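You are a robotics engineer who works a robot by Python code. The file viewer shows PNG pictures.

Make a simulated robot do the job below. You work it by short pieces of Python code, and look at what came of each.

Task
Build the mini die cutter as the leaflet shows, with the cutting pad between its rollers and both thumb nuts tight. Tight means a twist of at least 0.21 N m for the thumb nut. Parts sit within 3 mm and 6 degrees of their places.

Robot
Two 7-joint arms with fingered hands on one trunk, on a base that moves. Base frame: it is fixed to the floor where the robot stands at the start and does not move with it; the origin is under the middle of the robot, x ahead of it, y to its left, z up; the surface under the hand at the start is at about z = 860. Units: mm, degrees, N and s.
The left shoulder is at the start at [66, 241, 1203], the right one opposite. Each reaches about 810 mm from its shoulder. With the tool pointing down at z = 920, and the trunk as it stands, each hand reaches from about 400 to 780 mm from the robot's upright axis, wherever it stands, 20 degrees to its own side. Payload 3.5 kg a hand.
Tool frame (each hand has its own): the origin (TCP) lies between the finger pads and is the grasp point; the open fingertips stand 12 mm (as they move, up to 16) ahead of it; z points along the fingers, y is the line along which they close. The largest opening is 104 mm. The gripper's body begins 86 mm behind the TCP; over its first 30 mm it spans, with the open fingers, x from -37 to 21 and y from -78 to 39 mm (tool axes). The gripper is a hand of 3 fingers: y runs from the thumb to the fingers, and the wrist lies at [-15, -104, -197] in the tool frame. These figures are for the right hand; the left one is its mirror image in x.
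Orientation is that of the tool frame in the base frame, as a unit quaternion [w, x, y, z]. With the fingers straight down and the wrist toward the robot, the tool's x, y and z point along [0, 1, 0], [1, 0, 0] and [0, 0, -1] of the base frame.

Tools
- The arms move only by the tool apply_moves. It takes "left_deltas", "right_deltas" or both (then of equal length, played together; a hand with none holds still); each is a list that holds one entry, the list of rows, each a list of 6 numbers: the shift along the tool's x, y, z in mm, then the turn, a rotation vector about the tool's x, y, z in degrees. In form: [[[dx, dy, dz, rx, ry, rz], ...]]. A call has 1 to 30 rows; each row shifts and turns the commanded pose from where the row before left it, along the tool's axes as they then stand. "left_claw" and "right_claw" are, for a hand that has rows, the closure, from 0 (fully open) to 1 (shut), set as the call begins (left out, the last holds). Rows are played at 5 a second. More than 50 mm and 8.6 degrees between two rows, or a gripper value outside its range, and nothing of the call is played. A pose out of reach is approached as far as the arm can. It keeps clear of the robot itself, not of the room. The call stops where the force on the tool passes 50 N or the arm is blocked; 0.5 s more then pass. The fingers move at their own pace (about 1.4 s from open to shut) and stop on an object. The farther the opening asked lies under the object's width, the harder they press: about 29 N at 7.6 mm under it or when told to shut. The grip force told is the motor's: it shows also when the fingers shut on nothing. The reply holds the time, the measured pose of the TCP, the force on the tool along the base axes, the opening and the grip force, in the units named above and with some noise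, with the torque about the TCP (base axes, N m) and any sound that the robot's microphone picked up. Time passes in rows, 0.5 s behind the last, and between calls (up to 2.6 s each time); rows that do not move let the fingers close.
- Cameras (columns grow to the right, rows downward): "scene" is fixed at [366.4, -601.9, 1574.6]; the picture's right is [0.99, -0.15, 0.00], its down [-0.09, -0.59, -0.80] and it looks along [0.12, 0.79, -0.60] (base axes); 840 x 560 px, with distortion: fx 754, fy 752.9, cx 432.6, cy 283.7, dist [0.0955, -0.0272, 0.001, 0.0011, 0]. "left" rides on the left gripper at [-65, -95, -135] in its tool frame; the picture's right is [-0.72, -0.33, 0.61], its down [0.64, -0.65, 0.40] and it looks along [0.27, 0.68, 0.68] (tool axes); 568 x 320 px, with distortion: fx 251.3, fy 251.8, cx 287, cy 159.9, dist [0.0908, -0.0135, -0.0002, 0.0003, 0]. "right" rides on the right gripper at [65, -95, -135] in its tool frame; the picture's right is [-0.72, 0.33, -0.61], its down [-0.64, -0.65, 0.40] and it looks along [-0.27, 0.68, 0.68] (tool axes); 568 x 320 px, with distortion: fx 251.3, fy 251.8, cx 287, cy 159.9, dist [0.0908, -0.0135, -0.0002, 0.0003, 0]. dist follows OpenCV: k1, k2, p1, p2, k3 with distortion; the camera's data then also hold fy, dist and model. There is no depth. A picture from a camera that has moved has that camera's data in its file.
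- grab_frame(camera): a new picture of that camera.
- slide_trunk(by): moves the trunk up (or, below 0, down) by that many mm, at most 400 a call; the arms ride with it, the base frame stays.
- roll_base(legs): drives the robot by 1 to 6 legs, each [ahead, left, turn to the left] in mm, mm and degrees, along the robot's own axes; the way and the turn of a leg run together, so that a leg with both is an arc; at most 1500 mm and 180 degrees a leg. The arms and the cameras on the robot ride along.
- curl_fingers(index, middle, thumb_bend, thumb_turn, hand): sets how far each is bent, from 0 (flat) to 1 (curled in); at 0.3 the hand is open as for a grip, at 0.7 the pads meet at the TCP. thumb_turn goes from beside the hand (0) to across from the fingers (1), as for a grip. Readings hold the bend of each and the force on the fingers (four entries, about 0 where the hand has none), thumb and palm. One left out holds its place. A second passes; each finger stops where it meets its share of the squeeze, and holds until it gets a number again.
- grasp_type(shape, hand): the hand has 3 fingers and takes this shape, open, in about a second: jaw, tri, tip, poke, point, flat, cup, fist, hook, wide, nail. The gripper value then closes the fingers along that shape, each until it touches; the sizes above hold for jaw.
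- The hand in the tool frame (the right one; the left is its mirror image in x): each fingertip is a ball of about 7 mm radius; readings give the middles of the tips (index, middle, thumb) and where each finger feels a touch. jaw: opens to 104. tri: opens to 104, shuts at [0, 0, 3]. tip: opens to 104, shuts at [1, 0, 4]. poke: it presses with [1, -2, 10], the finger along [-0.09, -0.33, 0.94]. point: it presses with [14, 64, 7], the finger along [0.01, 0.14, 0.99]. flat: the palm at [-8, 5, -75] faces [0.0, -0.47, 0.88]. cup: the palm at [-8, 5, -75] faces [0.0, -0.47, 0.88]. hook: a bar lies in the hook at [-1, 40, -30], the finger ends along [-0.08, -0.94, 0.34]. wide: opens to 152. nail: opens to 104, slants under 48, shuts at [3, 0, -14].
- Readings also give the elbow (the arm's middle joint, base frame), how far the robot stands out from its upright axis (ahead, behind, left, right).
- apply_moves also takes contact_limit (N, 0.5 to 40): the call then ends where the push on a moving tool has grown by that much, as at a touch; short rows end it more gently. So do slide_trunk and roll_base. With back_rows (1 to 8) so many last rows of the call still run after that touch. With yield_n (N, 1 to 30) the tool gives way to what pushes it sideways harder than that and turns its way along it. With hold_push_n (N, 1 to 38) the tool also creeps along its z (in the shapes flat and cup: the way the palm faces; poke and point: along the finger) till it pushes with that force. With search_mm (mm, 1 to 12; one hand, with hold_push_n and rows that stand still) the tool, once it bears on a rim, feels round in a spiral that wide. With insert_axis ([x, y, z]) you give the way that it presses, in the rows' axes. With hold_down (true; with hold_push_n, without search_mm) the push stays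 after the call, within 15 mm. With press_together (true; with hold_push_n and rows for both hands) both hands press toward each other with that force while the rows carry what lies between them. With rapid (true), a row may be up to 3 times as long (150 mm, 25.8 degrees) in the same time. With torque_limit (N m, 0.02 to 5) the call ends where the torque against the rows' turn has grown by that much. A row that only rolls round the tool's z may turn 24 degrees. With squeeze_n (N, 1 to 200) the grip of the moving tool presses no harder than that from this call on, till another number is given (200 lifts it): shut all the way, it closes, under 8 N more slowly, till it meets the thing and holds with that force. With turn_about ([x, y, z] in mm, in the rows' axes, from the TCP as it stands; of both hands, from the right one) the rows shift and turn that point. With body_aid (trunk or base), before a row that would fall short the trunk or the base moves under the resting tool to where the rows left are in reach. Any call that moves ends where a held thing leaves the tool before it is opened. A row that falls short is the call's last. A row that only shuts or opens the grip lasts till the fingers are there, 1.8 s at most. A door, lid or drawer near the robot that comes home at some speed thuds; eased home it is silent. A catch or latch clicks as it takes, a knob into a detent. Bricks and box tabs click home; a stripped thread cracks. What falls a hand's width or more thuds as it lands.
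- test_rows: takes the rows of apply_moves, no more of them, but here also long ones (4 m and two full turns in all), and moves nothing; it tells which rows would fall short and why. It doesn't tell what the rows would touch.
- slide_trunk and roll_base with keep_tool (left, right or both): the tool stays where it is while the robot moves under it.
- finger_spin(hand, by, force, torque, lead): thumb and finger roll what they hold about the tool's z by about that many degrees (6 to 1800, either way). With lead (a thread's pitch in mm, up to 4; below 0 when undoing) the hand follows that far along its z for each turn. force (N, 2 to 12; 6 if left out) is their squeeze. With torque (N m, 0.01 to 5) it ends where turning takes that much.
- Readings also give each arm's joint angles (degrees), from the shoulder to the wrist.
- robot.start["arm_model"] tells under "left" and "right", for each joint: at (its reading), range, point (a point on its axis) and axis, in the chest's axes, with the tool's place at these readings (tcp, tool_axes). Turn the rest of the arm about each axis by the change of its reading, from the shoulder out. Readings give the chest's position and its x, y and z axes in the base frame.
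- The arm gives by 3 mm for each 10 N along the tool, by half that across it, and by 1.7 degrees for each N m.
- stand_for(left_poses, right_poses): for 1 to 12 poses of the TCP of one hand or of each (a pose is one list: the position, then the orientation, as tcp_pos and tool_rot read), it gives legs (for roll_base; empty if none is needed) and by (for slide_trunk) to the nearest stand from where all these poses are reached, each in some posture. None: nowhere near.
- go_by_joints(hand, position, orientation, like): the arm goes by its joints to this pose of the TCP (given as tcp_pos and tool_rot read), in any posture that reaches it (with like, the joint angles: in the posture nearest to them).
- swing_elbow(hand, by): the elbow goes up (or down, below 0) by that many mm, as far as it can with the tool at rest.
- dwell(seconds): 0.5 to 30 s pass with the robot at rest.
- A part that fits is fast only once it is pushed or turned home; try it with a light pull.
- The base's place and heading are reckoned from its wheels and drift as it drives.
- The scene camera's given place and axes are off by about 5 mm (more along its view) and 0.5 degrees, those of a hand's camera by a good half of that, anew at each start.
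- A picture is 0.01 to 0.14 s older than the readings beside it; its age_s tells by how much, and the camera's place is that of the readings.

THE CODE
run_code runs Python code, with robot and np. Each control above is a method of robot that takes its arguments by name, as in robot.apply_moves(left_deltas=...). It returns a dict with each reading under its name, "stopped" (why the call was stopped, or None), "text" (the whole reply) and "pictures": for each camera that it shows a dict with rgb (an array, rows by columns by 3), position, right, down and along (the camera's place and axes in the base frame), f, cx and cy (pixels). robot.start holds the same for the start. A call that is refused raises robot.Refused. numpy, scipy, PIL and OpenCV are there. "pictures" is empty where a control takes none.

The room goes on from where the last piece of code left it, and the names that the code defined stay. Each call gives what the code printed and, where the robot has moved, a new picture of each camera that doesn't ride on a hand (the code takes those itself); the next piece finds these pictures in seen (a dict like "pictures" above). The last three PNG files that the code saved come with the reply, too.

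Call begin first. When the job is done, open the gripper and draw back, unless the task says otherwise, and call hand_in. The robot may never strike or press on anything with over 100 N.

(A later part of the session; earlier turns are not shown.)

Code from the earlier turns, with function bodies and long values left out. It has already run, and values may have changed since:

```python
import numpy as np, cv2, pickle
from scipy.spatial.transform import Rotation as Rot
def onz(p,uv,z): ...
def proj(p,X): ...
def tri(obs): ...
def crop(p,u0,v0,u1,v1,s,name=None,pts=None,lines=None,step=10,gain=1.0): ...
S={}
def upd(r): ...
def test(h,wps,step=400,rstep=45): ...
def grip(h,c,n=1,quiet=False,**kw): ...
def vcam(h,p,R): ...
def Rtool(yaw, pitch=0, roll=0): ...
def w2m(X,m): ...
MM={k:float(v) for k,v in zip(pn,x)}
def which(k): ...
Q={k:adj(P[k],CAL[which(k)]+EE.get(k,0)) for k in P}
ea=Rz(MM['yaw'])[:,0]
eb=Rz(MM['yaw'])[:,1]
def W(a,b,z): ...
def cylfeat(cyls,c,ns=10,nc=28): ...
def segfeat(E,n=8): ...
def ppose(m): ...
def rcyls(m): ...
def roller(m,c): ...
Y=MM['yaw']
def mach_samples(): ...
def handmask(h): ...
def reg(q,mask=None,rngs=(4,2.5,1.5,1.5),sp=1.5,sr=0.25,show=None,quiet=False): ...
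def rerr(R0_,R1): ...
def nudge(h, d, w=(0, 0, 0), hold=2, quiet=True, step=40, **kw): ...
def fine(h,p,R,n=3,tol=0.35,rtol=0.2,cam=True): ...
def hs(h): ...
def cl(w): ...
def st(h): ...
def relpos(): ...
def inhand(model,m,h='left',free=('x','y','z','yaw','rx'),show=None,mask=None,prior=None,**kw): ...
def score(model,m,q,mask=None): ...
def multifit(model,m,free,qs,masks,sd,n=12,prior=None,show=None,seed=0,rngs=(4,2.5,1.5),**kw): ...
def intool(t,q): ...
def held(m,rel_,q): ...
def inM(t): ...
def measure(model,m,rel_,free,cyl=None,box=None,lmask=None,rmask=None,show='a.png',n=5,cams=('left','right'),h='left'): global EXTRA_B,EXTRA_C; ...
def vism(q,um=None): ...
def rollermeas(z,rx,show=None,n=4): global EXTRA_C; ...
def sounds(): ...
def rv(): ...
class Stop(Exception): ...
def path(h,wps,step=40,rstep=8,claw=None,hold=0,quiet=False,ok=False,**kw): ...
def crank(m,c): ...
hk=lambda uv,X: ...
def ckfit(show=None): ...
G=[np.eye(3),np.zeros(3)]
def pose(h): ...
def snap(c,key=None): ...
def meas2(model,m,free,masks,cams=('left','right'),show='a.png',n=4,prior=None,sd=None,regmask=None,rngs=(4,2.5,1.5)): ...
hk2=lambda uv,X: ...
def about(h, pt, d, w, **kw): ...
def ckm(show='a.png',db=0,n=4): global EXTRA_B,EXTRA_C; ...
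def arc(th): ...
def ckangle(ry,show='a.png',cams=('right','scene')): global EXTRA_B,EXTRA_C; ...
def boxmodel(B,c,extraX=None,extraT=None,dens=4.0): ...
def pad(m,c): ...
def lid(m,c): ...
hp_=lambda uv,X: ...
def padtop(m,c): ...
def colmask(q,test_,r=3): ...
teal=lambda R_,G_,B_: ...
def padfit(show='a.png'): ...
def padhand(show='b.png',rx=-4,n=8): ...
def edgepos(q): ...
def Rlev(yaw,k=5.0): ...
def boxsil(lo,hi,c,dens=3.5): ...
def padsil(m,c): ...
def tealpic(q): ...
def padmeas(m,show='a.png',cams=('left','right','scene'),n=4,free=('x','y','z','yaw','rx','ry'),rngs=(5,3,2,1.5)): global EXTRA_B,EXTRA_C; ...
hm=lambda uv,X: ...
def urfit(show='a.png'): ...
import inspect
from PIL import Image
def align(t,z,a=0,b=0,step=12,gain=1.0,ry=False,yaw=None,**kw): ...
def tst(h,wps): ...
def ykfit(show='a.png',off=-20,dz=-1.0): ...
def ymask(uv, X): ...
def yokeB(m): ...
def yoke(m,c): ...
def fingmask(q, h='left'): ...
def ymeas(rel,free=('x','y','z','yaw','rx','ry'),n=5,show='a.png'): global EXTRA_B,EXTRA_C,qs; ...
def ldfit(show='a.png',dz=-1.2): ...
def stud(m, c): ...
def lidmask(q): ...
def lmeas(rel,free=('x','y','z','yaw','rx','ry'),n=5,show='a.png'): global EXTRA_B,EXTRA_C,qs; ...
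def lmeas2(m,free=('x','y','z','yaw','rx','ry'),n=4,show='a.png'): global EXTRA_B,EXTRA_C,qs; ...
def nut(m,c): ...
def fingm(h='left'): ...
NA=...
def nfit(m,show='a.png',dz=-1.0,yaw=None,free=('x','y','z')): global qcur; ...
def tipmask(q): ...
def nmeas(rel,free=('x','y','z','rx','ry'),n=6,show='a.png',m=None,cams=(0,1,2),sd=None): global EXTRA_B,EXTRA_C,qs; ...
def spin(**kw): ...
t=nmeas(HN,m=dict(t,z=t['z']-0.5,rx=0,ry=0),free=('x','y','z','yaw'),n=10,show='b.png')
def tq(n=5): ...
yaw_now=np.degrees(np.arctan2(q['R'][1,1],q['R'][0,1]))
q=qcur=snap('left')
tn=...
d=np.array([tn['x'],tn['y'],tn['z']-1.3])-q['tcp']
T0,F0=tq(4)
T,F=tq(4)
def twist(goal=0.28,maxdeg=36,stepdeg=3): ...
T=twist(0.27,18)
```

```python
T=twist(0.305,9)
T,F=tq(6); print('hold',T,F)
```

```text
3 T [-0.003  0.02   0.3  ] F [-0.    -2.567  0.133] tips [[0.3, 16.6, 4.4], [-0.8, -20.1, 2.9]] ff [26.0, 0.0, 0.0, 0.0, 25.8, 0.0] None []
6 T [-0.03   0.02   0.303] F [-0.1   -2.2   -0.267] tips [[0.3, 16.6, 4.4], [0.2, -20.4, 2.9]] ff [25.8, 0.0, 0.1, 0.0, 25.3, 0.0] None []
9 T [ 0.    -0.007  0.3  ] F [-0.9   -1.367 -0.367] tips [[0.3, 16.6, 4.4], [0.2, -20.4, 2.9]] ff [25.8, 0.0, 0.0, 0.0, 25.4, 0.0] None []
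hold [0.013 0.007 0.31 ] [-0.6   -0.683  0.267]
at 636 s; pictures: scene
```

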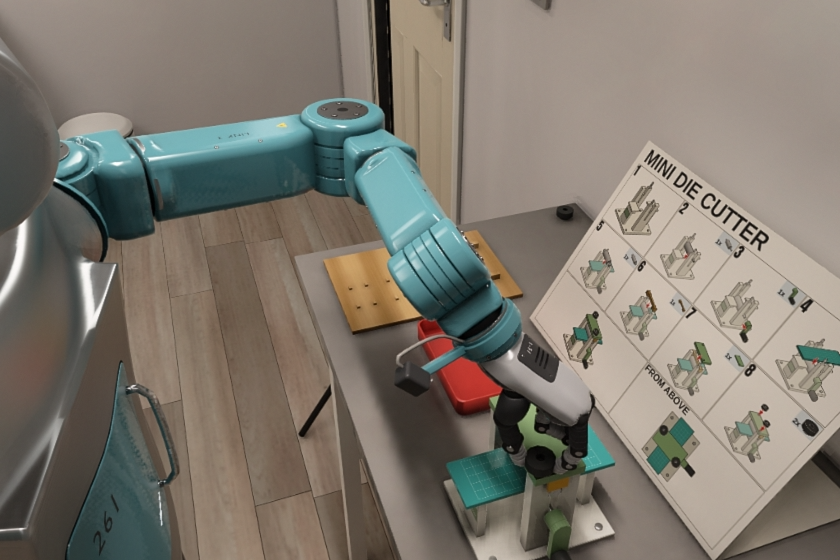

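```python
np.set_printoptions(precision=2,suppress=True)
sounds()
r=upd(robot.apply_moves(left_deltas=[[[0,0,0,0,0,-1.5],[0.]*6]]))
grip('left',cl(42),2)
q=qcur=snap('left')
tn=multifit(nut,dict(tn,z=1004.3),['x','y','z','yaw'],[q],[fingm()],dict(x=1,y=1,z=.3,yaw=10),n=12,prior=dict(x=5,y=5,z=0.5,yaw=30),show='a.png',rngs=(3,2,1.5,1.2))
nudge('left',[0,0,60],step=10,hold=1,contact_limit=4,quiet=False)
path('left',[(W(-60,80,1080),Rtool(Y,0))],step=30,hold=1)
qs_=snap('scene'); crop(qs_,440,380,630,560,5,'b.png')
print(robot.stand_for(left_poses=[[767,500,874]+list(Rot.from_matrix(Rtool(yw,0)).as_quat()[[3,0,1,2]]) for yw in (30,)])['text'])
```

```text
left t 637.7 stop: None pos [ 538.9 -134.9 1003.4] y [0.92, -0.391, 0.008] z [0.011, 0.005, -1.0] F [0.3, 0.3, 0.0] T [0.03, -0.01, -0.03] open 41.4 gf 0.0
   > left joints allow a turn about the tool's z of: [140.0, -140.0]
score 0.91
  cam 0 40 med 0.08 []
{'x': (538.43, 0.37), 'y': (-139.51, 0.08), 'z': (1004.44, 0.44), 'yaw': (10.18, 2.14)}
left t 640.5 stop: None pos [ 538.1 -135.2 1063.8] y [0.92, -0.391, 0.008] z [0.011, 0.005, -1.0] F [0.0, 0.8, 0.9] T [-0.01, 0.0, -0.01] open 41.4 gf 0.1
   > left joints allow a turn about the tool's z of: [130.0, -140.0]
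left t 642.0 stop: None pos [ 472.8  -22.7 1077.2] y [0.982, 0.191, 0.003] z [0.003, 0.0, -1.0] F [-0.6, 0.0, 0.9] T [0.01, 0.01, 0.01] open 41.4 gf 0.0
   > left joints allow a turn about the tool's z of: [240.0, -120.0]
legs: [[225.0, 150.0, 0.0]]
by: 0.0
at 642 s; pictures: scene, a.png, b.png
```

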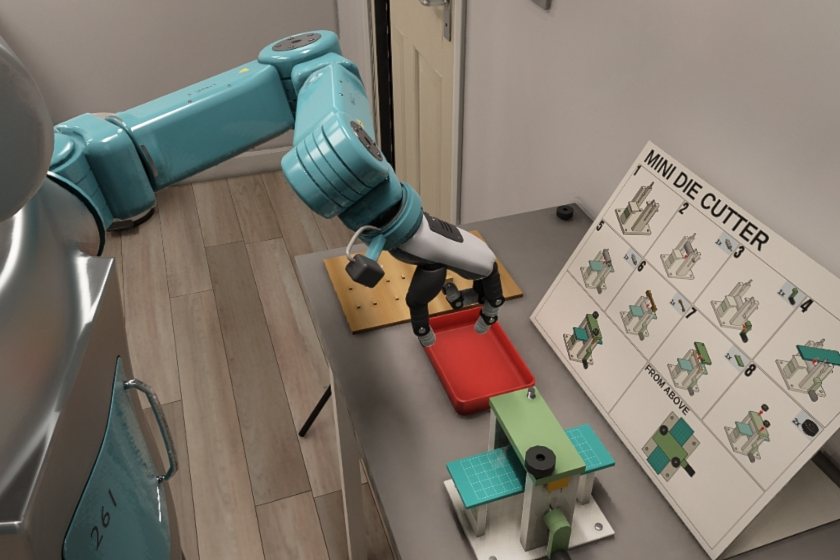

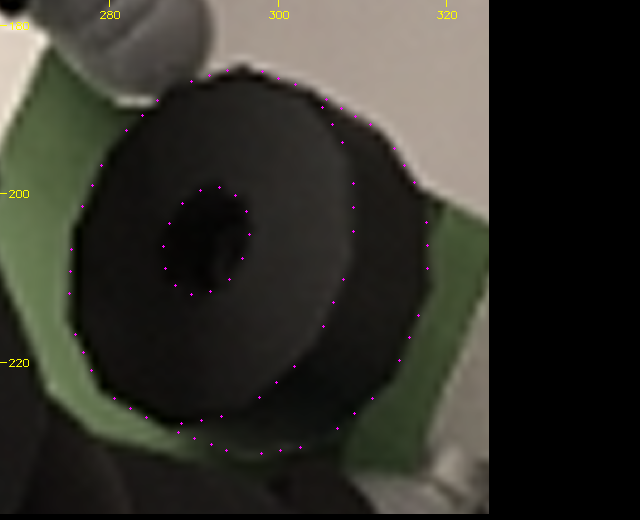

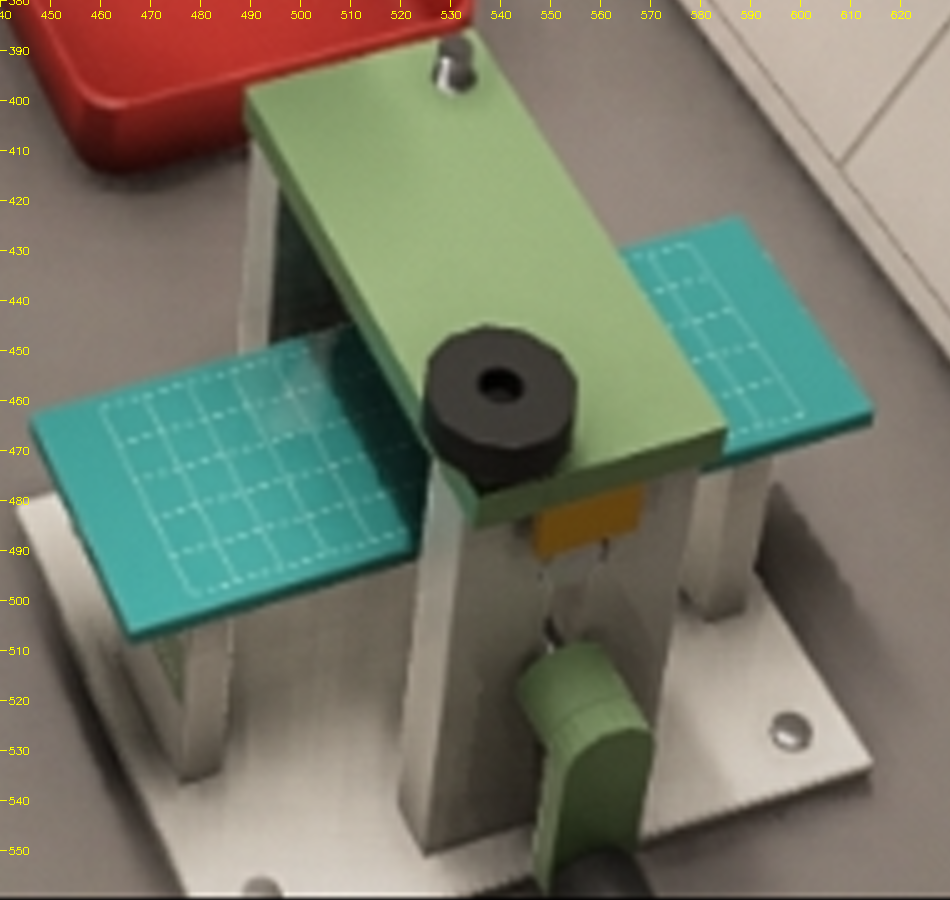

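```python
OBS=pose('right'); OBSJ=S['right_joint angles']; BASE1=S['robot x, y, heading']
path('right',[(np.array([480,-380,1040.]),Rtool(40,45))],step=30,hold=0) if tst('right',[(np.array([480,-380,1040.]),Rtool(40,45))]) else None
def quat(R): return [float(v) for v in Rot.from_matrix(R).as_quat()[[3,0,1,2]]]
r=upd(robot.go_by_joints(hand='right',position=[400,-450,1150],orientation=quat(Rtool(10,20)),like=[-5,65,25,125,55,-70,40])); print(r['stopped']); hs('right'); print(pose('right')[0], S['right_elbow'],S['stands out'])
for yw,pt in [(45,20),(60,0),(30,30)]:
    Rv=Rtool(yw,pt); 
    print(yw,pt,tst('left',[(np.array([420,250,1100.]),Rv)]))
```

```text
every row is in reach
right fingertips at the last pose, as now bent (base frame): [[485.0, -366.0, 1047.0], [496.0, -379.0, 1047.0], [474.0, -383.0, 1030.0]]
right t 643.3 stop: None pos [ 479.1 -378.7 1041.1] y [0.542, 0.451, 0.709] z [0.545, 0.454, -0.705] F [-0.4, -0.5, 0.1] T [0.03, 0.02, 0.04] open 9.4 gf 0.1
   > right joints allow a turn about the tool's z of: [30.0, -110.0]
Traceback (most recent call last):
  File "code170", line 4, in <module>
    r=upd(robot.go_by_joints(hand='right',position=[400,-450,1150],orientation=quat(Rtool(10,20)),like=[-5,65,25,125,55,-70,40])); print(r['stopped']); hs('right'); print(pose('right')[0], S['right_elbow'],S['stands out'])
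          ~~~~~~~~~~~~~~~~~~^^^^^^^^^^^^^^^^^^^^^^^^^^^^^^^^^^^^^^^^^^^^^^^^^^^^^^^^^^^^^^^^^^^^^^^^^^^^^^^^^^^^^^^^^^^^^^^^^^^^
Refused: it found no way there; nothing moved
at 643 s; pictures: scene
```

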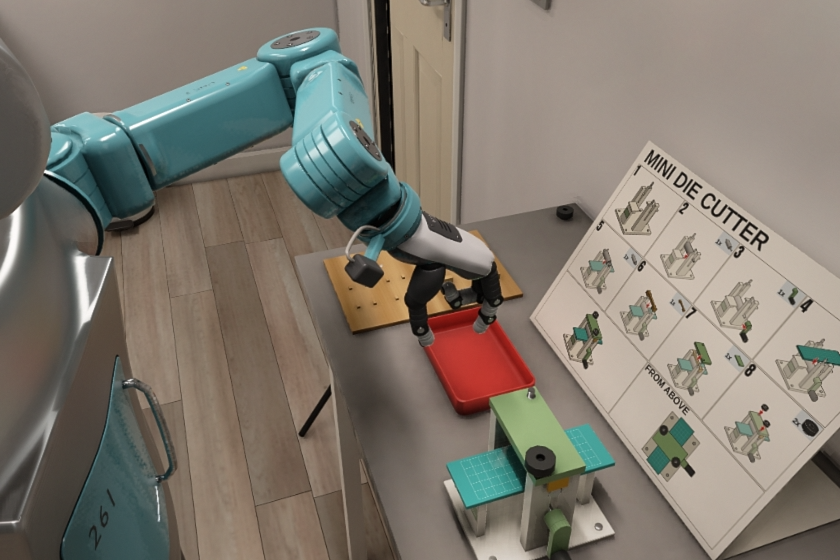

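```python
for p,Rr in [((470,-400,1180),Rtool(40,45)),((470,-420,1180),Rtool(40,60)),((470,-450,1150),Rtool(25,50)),((480,-420,1130),Rtool(45,45))]:
    r=test('right',[(np.array(p,float),Rr)])
for yw,pt in [(45,20),(60,0),(30,30)]:
    Rv=Rtool(yw,pt); 
    print(yw,pt,tst('left',[(np.array([420,250,1100.]),Rv)]))
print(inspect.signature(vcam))
```

```text
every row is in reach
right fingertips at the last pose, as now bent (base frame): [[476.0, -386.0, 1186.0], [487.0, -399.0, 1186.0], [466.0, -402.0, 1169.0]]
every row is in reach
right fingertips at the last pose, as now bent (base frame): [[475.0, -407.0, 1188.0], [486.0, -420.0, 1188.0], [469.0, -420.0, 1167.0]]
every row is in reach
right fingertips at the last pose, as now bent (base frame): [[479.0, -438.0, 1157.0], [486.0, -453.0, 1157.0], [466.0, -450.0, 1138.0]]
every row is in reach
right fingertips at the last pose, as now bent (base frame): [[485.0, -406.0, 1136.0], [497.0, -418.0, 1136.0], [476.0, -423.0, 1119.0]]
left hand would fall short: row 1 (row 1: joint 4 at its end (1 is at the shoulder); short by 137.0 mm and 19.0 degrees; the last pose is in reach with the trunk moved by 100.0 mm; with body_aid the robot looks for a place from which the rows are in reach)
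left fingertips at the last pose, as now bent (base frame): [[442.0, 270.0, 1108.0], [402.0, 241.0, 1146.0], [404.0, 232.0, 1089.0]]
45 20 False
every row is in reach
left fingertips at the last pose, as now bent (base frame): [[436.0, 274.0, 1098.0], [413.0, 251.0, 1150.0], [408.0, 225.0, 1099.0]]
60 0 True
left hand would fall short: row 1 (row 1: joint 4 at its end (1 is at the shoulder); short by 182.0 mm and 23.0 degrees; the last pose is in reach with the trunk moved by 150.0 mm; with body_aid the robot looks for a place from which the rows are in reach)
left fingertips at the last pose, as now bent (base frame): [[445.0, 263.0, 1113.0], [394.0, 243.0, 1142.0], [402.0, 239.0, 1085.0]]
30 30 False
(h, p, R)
at 643 s; pictures: scene
```

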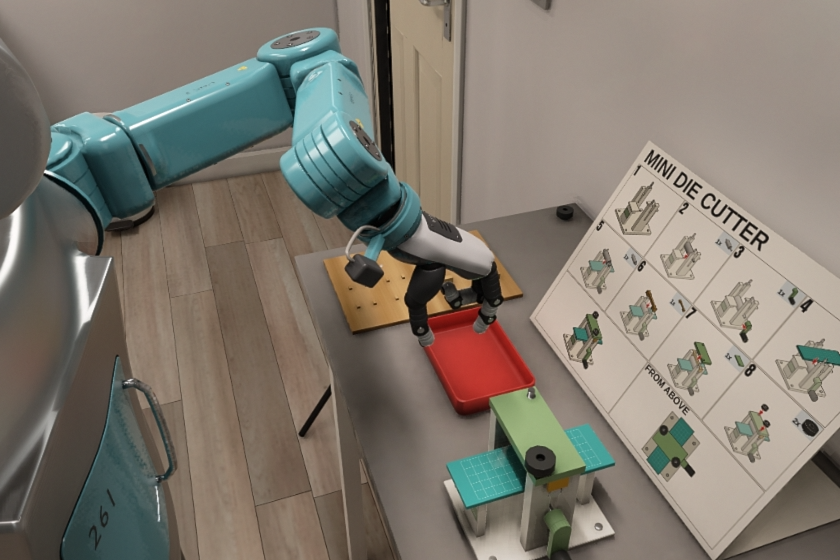

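```python
path('right',[(np.array([470,-400,1200.]),Rtool(40,45))],step=35,hold=0)
print(S['right_elbow'],S['stands out'])
wp=[(np.array([520,250,1060.]),Rtool(20,0)),(np.array([590,400,1030.]),Rtool(35,15))]
if tst('left',wp):
    path('left',wp,step=40,hold=2)
    q=snap('left','cornerB1'); Image.fromarray(q['rgb']).resize((1136,640),Image.BICUBIC).save('a.png')
wp=[(np.array([480,400,1040.]),Rtool(-20,0)),(np.array([330,450,1030.]),Rtool(-70,0))]
if tst('left',wp):
    path('left',wp,step=40,hold=2)
    q=snap('left','floorL1'); Image.fromarray(q['rgb']).resize((1136,640),Image.BICUBIC).save('b.png')
```

```text
right t 644.8 stop: None pos [ 468.9 -397.  1199.3] y [0.54, 0.463, 0.702] z [0.535, 0.454, -0.712] F [-0.5, 0.3, -0.3] T [-0.03, 0.01, 0.01] open 9.4 gf 0.1
   > right joints allow a turn about the tool's z of: [20.0, -260.0]
[81.8, -695.0, 1271.8] [494.0, 240.0, 472.0, 609.0]
every row is in reach
left fingertips at the last pose, as now bent (base frame): [[616.0, 416.0, 1037.0], [575.0, 397.0, 1078.0], [570.0, 384.0, 1023.0]]
left t 647.9 stop: None pos [ 591.8  398.4 1034.1] y [0.796, 0.548, 0.259] z [0.21, 0.152, -0.966] F [-0.1, 0.0, 0.6] T [-0.01, -0.04, -0.01] open 41.4 gf 0.2
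   > left joints allow a turn about the tool's z of: [100.0, -110.0]
every row is in reach
left fingertips at the last pose, as now bent (base frame): [[341.0, 426.0, 1024.0], [337.0, 459.0, 1076.0], [321.0, 480.0, 1025.0]]
left t 651.4 stop: None pos [ 330.3  451.8 1029.1] y [0.348, -0.937, 0.005] z [0.007, -0.003, -1.0] F [0.9, 0.9, -1.3] T [0.01, 0.02, 0.01] open 41.4 gf 0.1
   > left joints allow a turn about the tool's z of: [20.0, -200.0]
at 651 s; pictures: scene, a.png, b.png
```

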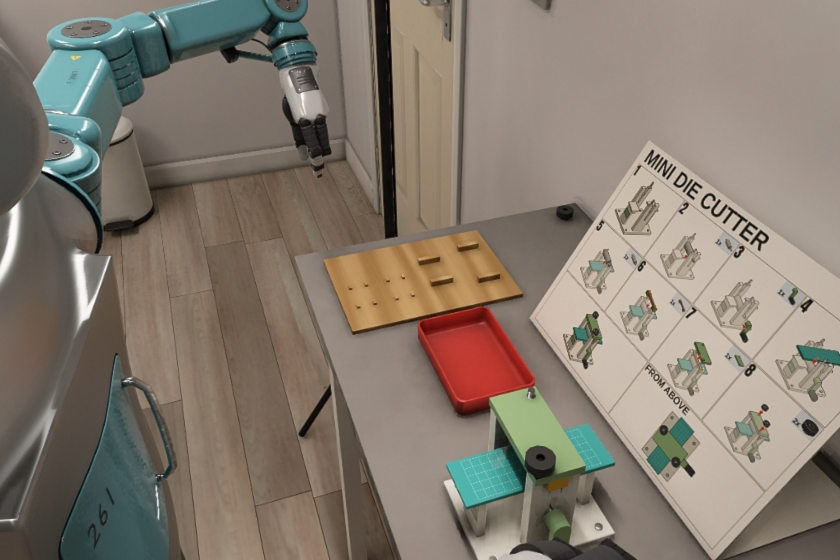

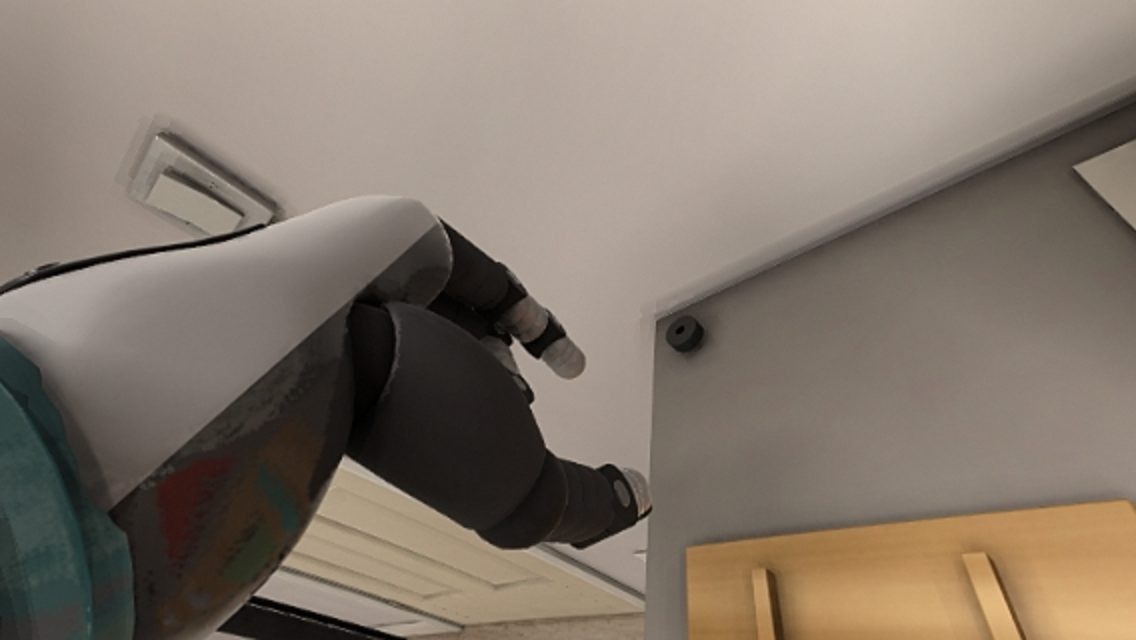

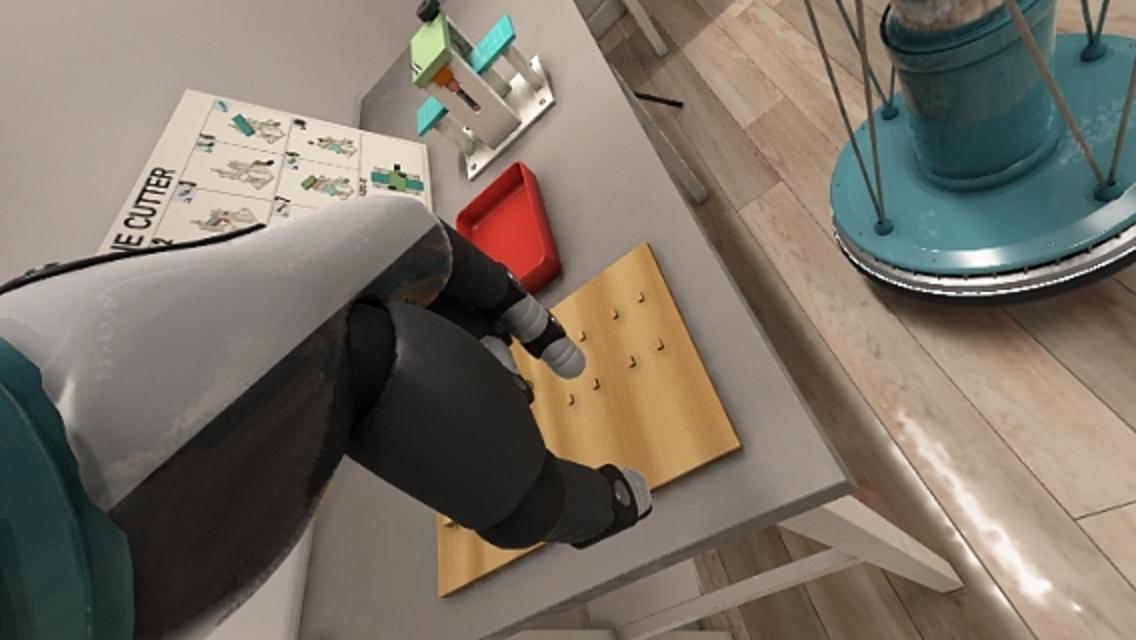

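```python
qs_=snap('scene'); qc=Q['cornerB1']; qf=Q['floorL1']
print('tripod foot',onz(qs_,(302,436),0))
print('table leg foot',onz(qf,(475,295),0),' other',onz(qf,(350,100),0),' black foot',onz(qf,(341,52),0))
print('base rim',onz(qf,(470,152),10),onz(qf,(416,115),60))
print('table corner BL',onz(qc,(328,160),860),onz(qs_,(577,204),860),'back edge',onz(qc,(560,51),860),'left edge',onz(qc,(323,300),860))
print('nut',onz(qc,(341,166),875),onz(qs_,(565,210),875))
crop(qc,315,140,375,190,14,'a.png',gain=1.5)
crop(qs_,520,0,570,25,14,'b.png'); crop(qc,55,55,150,125,9,'c.png')
for uv in [(345,162),(380,215),(345,140)]: print('skirting',onz(qs_,uv,0))
```

```text
tripod foot [216.21 828.13   0.  ]
table leg foot [339.43 445.43   0.  ]  other [ 555.03 -629.36    0.  ]  black foot [  532.14 -1087.37     0.  ]
base rim [154.13 -40.37  10.  ] [ 266.51 -278.84   60.  ]
table corner BL [793.94 545.06 860.  ] [797.61 536.25 860.  ] back edge [857.48 247.97 860.  ] left edge [566.63 501.17 860.  ]
nut [758.45 499.03 875.  ] [761.91 496.13 875.  ]
skirting [ 414.84 2379.86    0.  ]
skirting [ 526.87 1924.88    0.  ]
skirting [ 426.43 2591.2     0.  ]
at 651 s; pictures: a.png, b.png, c.png
```

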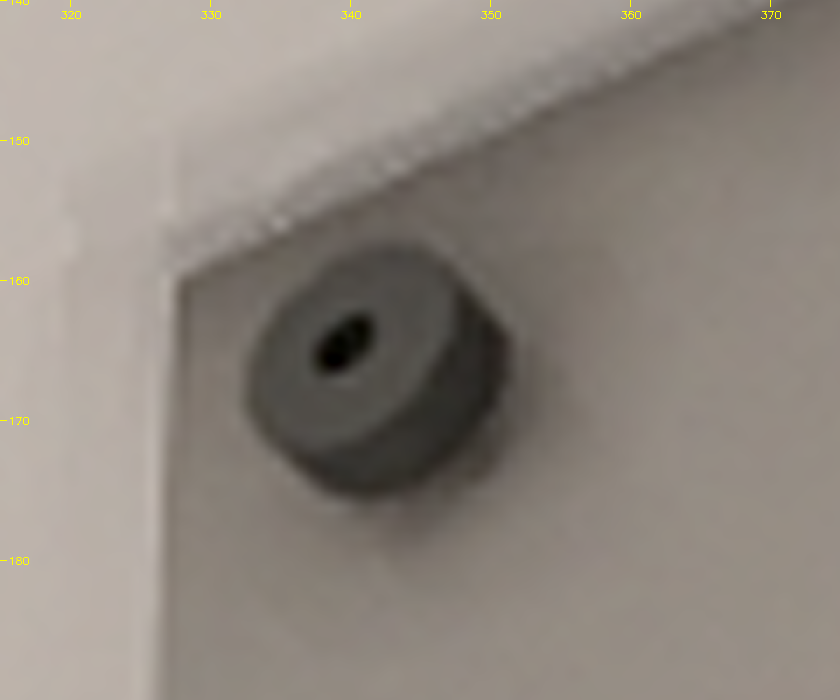

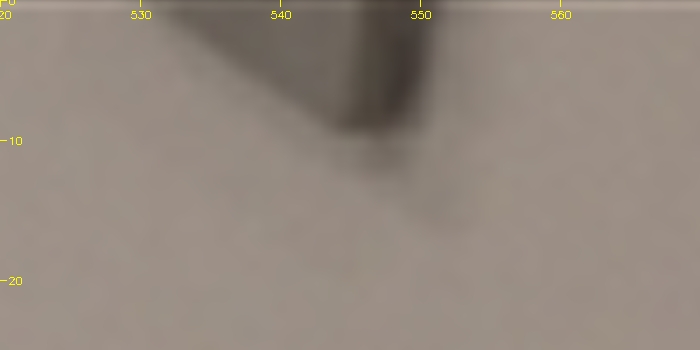

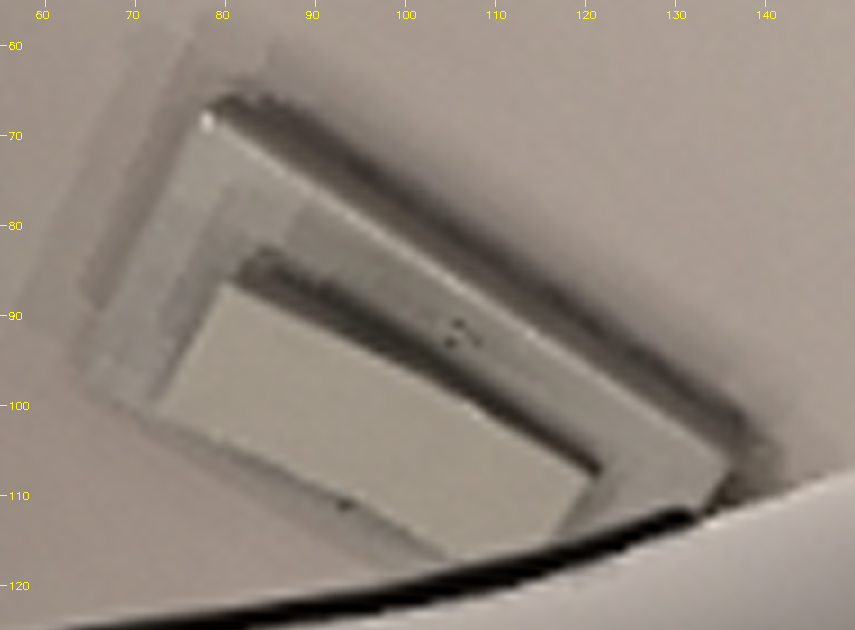

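```python
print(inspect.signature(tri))
try:
    sw=tri([(qs_,(544.3,9.0)),(qc,(136.3,106.5))])
except Exception as e:
    print(e); sw=tri(qs_,(544.3,9.0),qc,(136.3,106.5))
print(sw)
swp=sw[0] if isinstance(sw,tuple) else sw
print('switch in M',w2m(swp,MM)); NBp=np.array([761,499,875.]); print('nut in M',w2m(NBp,MM),'corner',w2m([795,543,860],MM),w2m([857.5,248,860],MM))
print('skirting',w2m([526.9,1924.9,0],MM),w2m([414.8,2380,0],MM))
```

```text
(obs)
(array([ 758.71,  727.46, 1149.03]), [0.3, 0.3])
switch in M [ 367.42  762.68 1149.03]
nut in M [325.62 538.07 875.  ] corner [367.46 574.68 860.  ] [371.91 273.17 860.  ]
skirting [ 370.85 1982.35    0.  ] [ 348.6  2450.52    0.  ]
at 651 s; pictures: none, as the robot has not moved
```

```python
def Rz(d): return Rot.from_euler('z',d,degrees=True).as_matrix()
def Rlean(yaw,lean):
    R=Rtool(yaw,0); return Rot.from_rotvec(np.radians(-lean)*eb).as_matrix()@R   # z tips toward +a
RB=Rlean(-70,12); print(RB[:,2])
b0=np.array([29.5,-163,0])
def tomine(p,R,nb,nh): return (b0+Rz(-nh)@(np.array(p)-[nb[0],nb[1],0]), Rz(-nh)@R)
for nb,nh in [((10,330),-30),((30,330),-30),((10,380),-45),((30,300),-40)]:
    print(nb,nh); wp=[tomine(NBp+[-150,-20,150],RB,nb,nh),tomine(NBp+[0,0,60],RB,nb,nh),tomine(NBp,RB,nb,nh)]
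    test('left',wp)
# the black upright thing
a1=onz(qs_,(385,100),0)-qs_['position']; a2=onz(qc,(170,309),0)-qc['position']
A_=np.array([a1[:2],-a2[:2]]).T; s_=np.linalg.solve(A_,(qc['position']-qs_['position'])[:2]); print('black bar at',qs_['position'][:2]+s_[0]*a1[:2])
```

```text
[ 0.2   0.04 -0.98]
(10, 330) -30
every row is in reach
left fingertips at the last pose, as now bent (base frame): [[617.0, 342.0, 870.0], [590.0, 362.0, 922.0], [574.0, 379.0, 870.0]]
(30, 330) -30
every row is in reach
left fingertips at the last pose, as now bent (base frame): [[600.0, 332.0, 870.0], [573.0, 352.0, 922.0], [557.0, 369.0, 870.0]]
(10, 380) -45
every row is in reach
left fingertips at the last pose, as now bent (base frame): [[503.0, 442.0, 871.0], [471.0, 454.0, 922.0], [451.0, 467.0, 870.0]]
(30, 300) -40
every row is in reach
left fingertips at the last pose, as now bent (base frame): [[487.0, 447.0, 871.0], [457.0, 462.0, 923.0], [438.0, 476.0, 870.0]]
black bar at [ 493.27 1017.88]
at 651 s; pictures: scene
```

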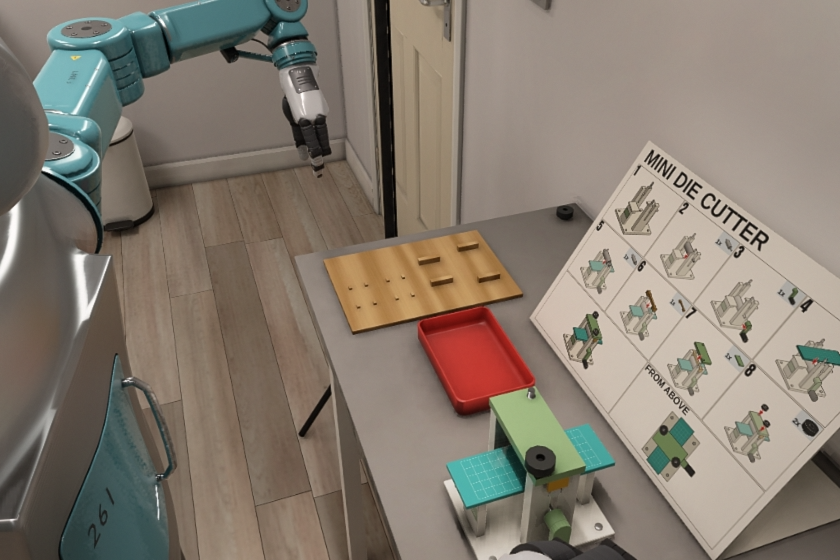

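```python
wp=[(np.array([430,300,1070.]),Rtool(-40,0)),(np.array([470,130,1080.]),Rtool(-35,0))]
if tst('left',wp): path('left',wp,step=40,hold=0)
print(S['left_elbow'],S['stands out'])
r=upd(robot.roll_base(legs=[[-20,493,0]])); print(r['stopped'],S['robot x, y, heading'])
if not r['stopped']:
    r=upd(robot.roll_base(legs=[[0,0,-30]])); print(r['stopped'],S['robot x, y, heading'])
print(pose('left')[0],S['left_elbow'],pose('right')[0]); sounds()
q=snap('left','B0'); Image.fromarray(q['rgb']).resize((1136,640),Image.BICUBIC).save('a.png')
```

```text
every row is in reach
left fingertips at the last pose, as now bent (base frame): [[493.0, 115.0, 1074.0], [472.0, 140.0, 1126.0], [446.0, 148.0, 1075.0]]
left t 653.9 stop: None pos [ 470.4  131.1 1079.8] y [0.818, -0.575, -0.003] z [0.001, 0.007, -1.0] F [0.9, -0.6, -0.7] T [-0.02, -0.01, 0.03] open 41.4 gf 0.0
   > left joints allow a turn about the tool's z of: [180.0, -170.0]
[182.6, 369.8, 1206.0] [487.0, 240.0, 600.0, 609.0]
None [12.4, 338.1, -0.0]
None [11.5, 334.3, -30.4]
[ 540.9  366.2 1078.2] [408.9, 717.3, 1207.4] [ 275.2  -88.9 1199.3]
at 659 s; pictures: scene, a.png
```

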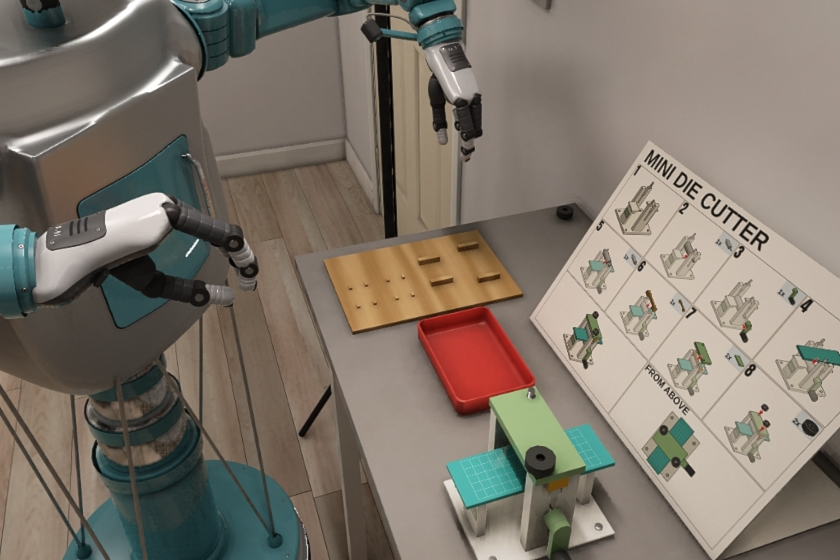

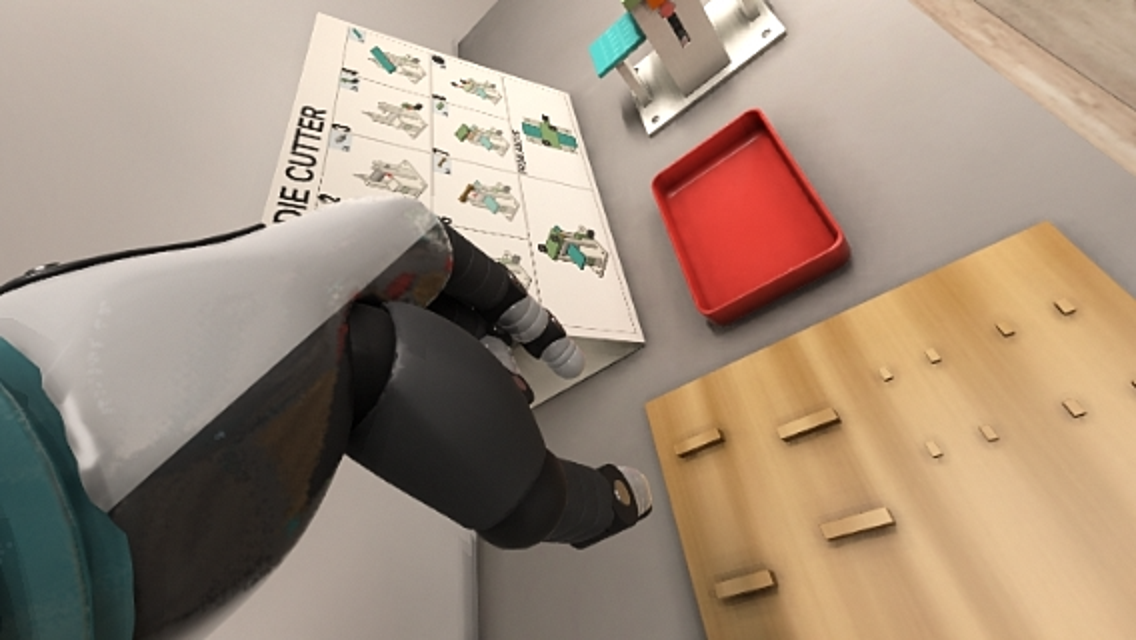

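```python
qs_=snap('scene')
pairs=[((323.5,201.5),onz(qs_,(522.5,293.3),867)),((523,111),onz(qs_,(353,330.5),867)),((322,171),np.array([637,227,863.])),((325,66.5),W(76.2,62.1,865))]
for uv,X in pairs: print(onz(q,uv,X[2])-X)
wp=[(NBp+[-130,-40,130],Rlean(-70,6)),(NBp+[-45,-8,70],RB)]
if tst('left',wp+[(NBp,RB)]): path('left',wp,step=25,hold=2,contact_limit=6,claw=cl(44))
print(S['left_elbow'])
q=snap('left','B1'); Image.fromarray(q['rgb']).resize((1136,640),Image.BICUBIC).save('a.png')
```

```text
[-3.01 -5.67  0.  ]
[ 0.48 -5.42  0.  ]
[-5.63 -6.72  0.  ]
[-4.7  -7.77  0.  ]
every row is in reach
left fingertips at the last pose, as now bent (base frame): [[772.0, 475.0, 873.0], [758.0, 506.0, 924.0], [752.0, 529.0, 872.0]]
left t 669.7 stop: None pos [716.1 493.6 945.6] y [0.344, -0.939, 0.028] z [0.2, 0.044, -0.979] F [-1.0, -0.4, 0.7] T [0.0, 0.04, -0.03] open 42.9 gf 0.1
   > left joints allow a turn about the tool's z of: [80.0, -20.0]
[413.4, 716.7, 1176.8]
at 670 s; pictures: scene, a.png
```

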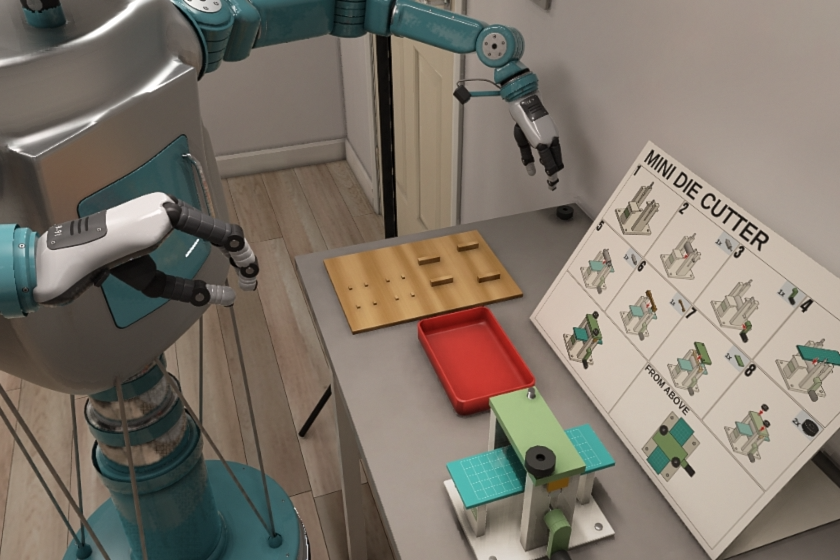

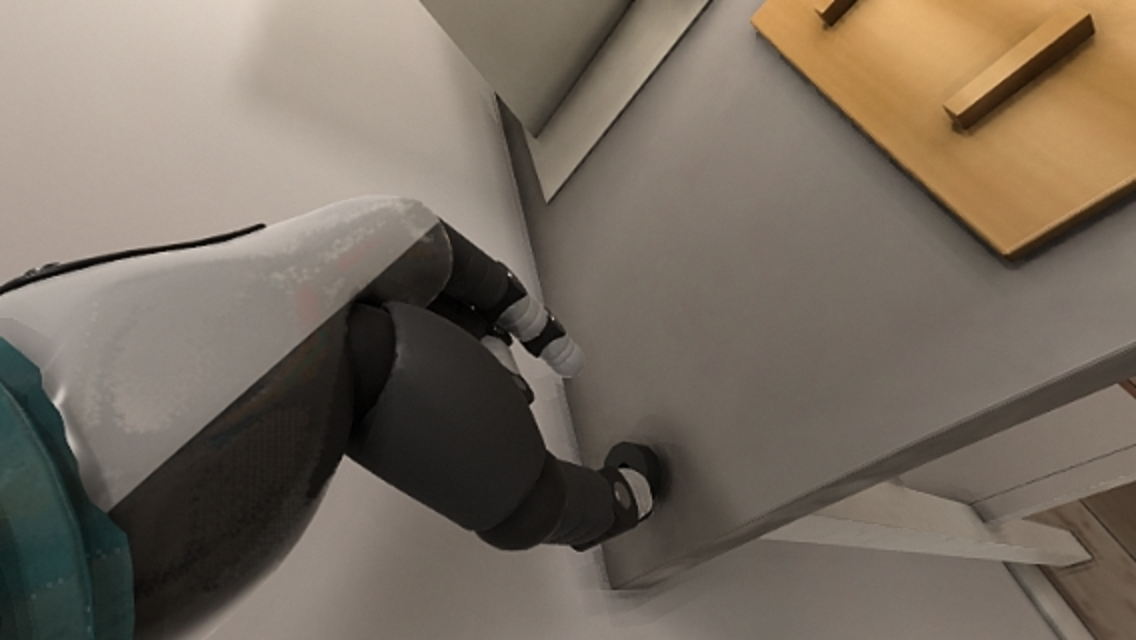

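```python
G0=[G[0].copy(),np.array(G[1],float).copy()]
G[1]=np.array(G[1],float)+[3.3,6.2,0]
path('left',[(NBp+[-6,0,34],RB)],step=10,hold=2,contact_limit=3)
q=qcur=snap('left','B2'); qs_=snap('scene')
NB=multifit(nut,dict(NA,x=761,y=499,z=875.5,yaw=0),['x','y','z','yaw'],[q],[fingm()],dict(x=3,y=3,z=.3,yaw=10),n=30,prior=dict(x=8,y=8,z=0.7,yaw=30),show='a.png',rngs=(4,2.5,1.5,1.2))
Image.fromarray(q['rgb']).resize((1136,640),Image.BICUBIC).save('c.png')
uv=proj(q,np.array([[NB['x'],NB['y'],872]]))[0]; crop(q,int(uv[0])-30,int(uv[1])-30,int(uv[0])+30,int(uv[1])+30,12,'b.png',gain=2.5)
```

```text
left t 672.3 stop: None pos [751.9 493.  909.4] y [0.336, -0.941, 0.031] z [0.209, 0.043, -0.977] F [0.5, -0.2, -0.4] T [-0.01, 0.0, 0.0] open 42.9 gf 0.1
   > left joints allow a turn about the tool's z of: [40.0, -20.0]
score 0.64
  cam 0 36 med 0.1 []
{'x': (769.94, 0.64), 'y': (496.5, 0.37), 'z': (874.26, 0.73), 'yaw': (5.03, 2.92)}
at 672 s; pictures: scene, a.png, c.png, b.png
```

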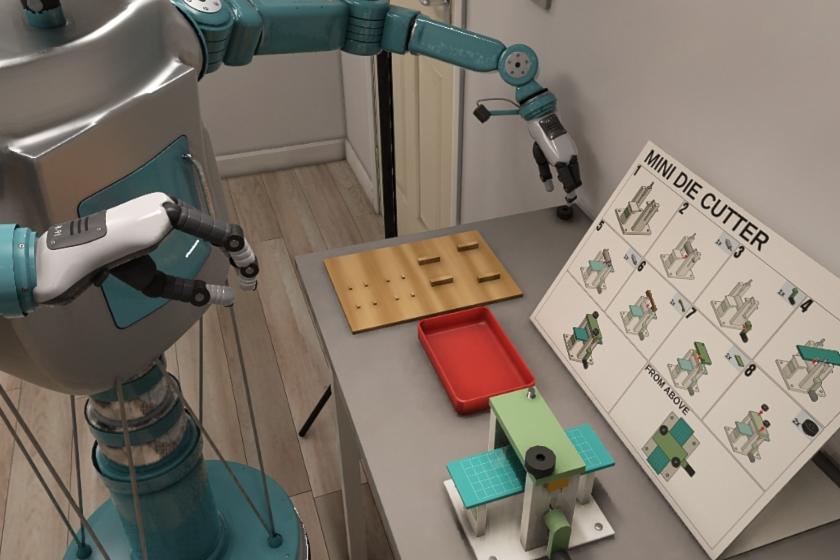

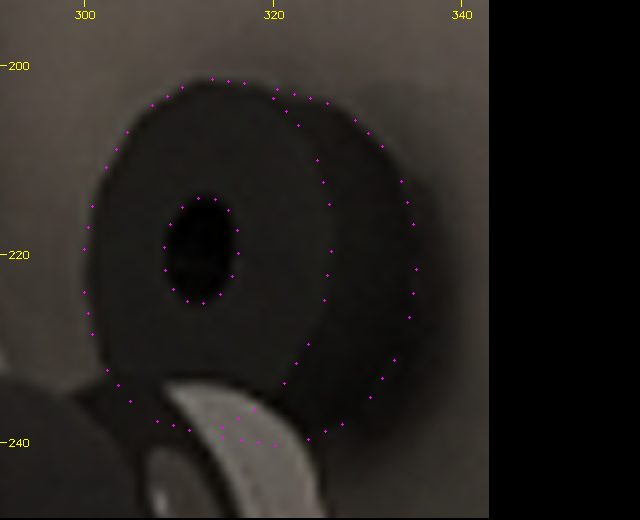

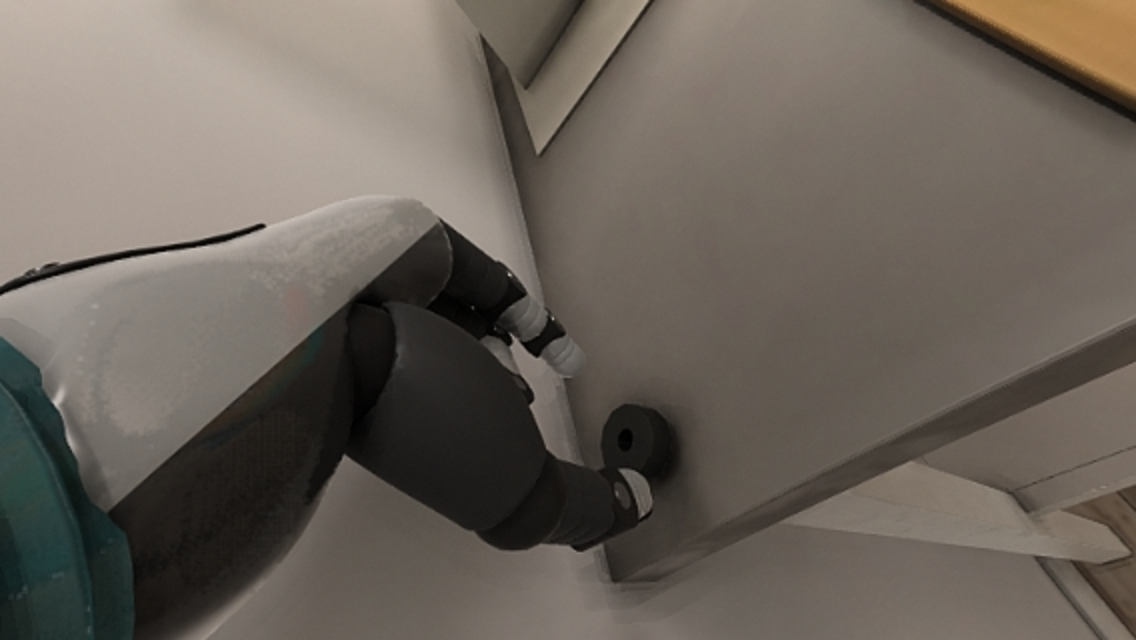

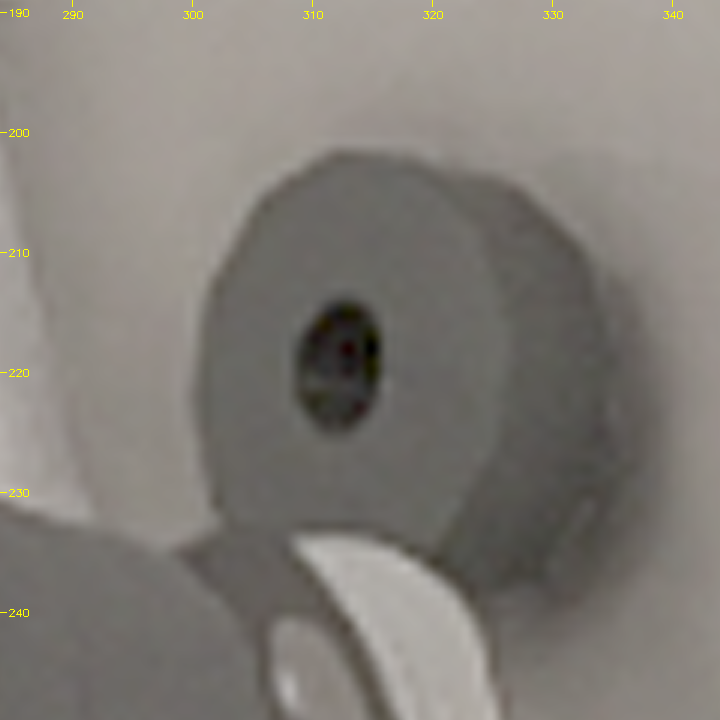

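```python
nb=np.array([NB['x'],NB['y'],875])
print('edge',(onz(q,(305,290),860)-nb)@ea,(onz(q,(305,290),860)-nb)@eb,(onz(q,(270,140),860)-nb)@ea)
RB=Rlean(-84,12)
def nfit2(m,Rg,show='a.png',dz=-0.8):
    global qcur
    q=qcur=snap('left'); t=multifit(nut,m,['x','y','z','yaw'],[q],[fingm()],dict(x=1.5,y=1.5,z=.3,yaw=4),n=12,prior=dict(x=5,y=5,z=0.6,yaw=10),show=show,rngs=(4,2.5,1.5,1.2))
    # the tips' middle (tool z 3.6) shall lie 4.4 mm under the nut's top
    d=np.array([t['x'],t['y'],t['z']+dz-3.6])-3.6*Rg[:,2]-q['tcp']; w=rerr(q['R'],Rg); print('d',d,'w',w); return d,w,q,t
d,w,q,t=nfit2(NB,RB)
if tst('left',[(q['tcp']+d+[0,0,15],RB),(q['tcp']+d-[0,0,3],RB)]):
    nudge('left',d+[0,0,15],w,step=8,contact_limit=3,quiet=False)
    d,w,q,t=nfit2(t,RB,'b.png')
```

```text
edge 40.619184012849644 39.07011198995121 38.212949888797205
score 0.67
  cam 0 37 med 0.1 []
{'x': (770.57, 0.48), 'y': (496.13, 0.28), 'z': (873.5, 0.54), 'yaw': (5.42, 2.76)}
d [ 14.33  -1.18 -36.75] w [  2.77   0.73 -13.65]
every row is in reach
left fingertips at the last pose, as now bent (base frame): [[771.0, 463.0, 865.0], [765.0, 495.0, 918.0], [765.0, 521.0, 867.0]]
left t 673.9 stop: None pos [768.1 491.7 887.5] y [0.104, -0.995, -0.013] z [0.207, 0.035, -0.978] F [-0.9, 0.1, 0.5] T [-0.04, 0.01, 0.02] open 42.6 gf 0.1
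   > left joints allow a turn about the tool's z of: [10.0, -30.0]
score 0.7
  cam 0 40 med 0.12 []
{'x': (769.07, 0.45), 'y': (495.75, 0.43), 'z': (872.77, 0.64), 'yaw': (9.15, 2.39)}
d [ -1.18  -0.95 -14.82] w [0.36 0.25 0.22]
at 674 s; pictures: scene, a.png, b.png
```

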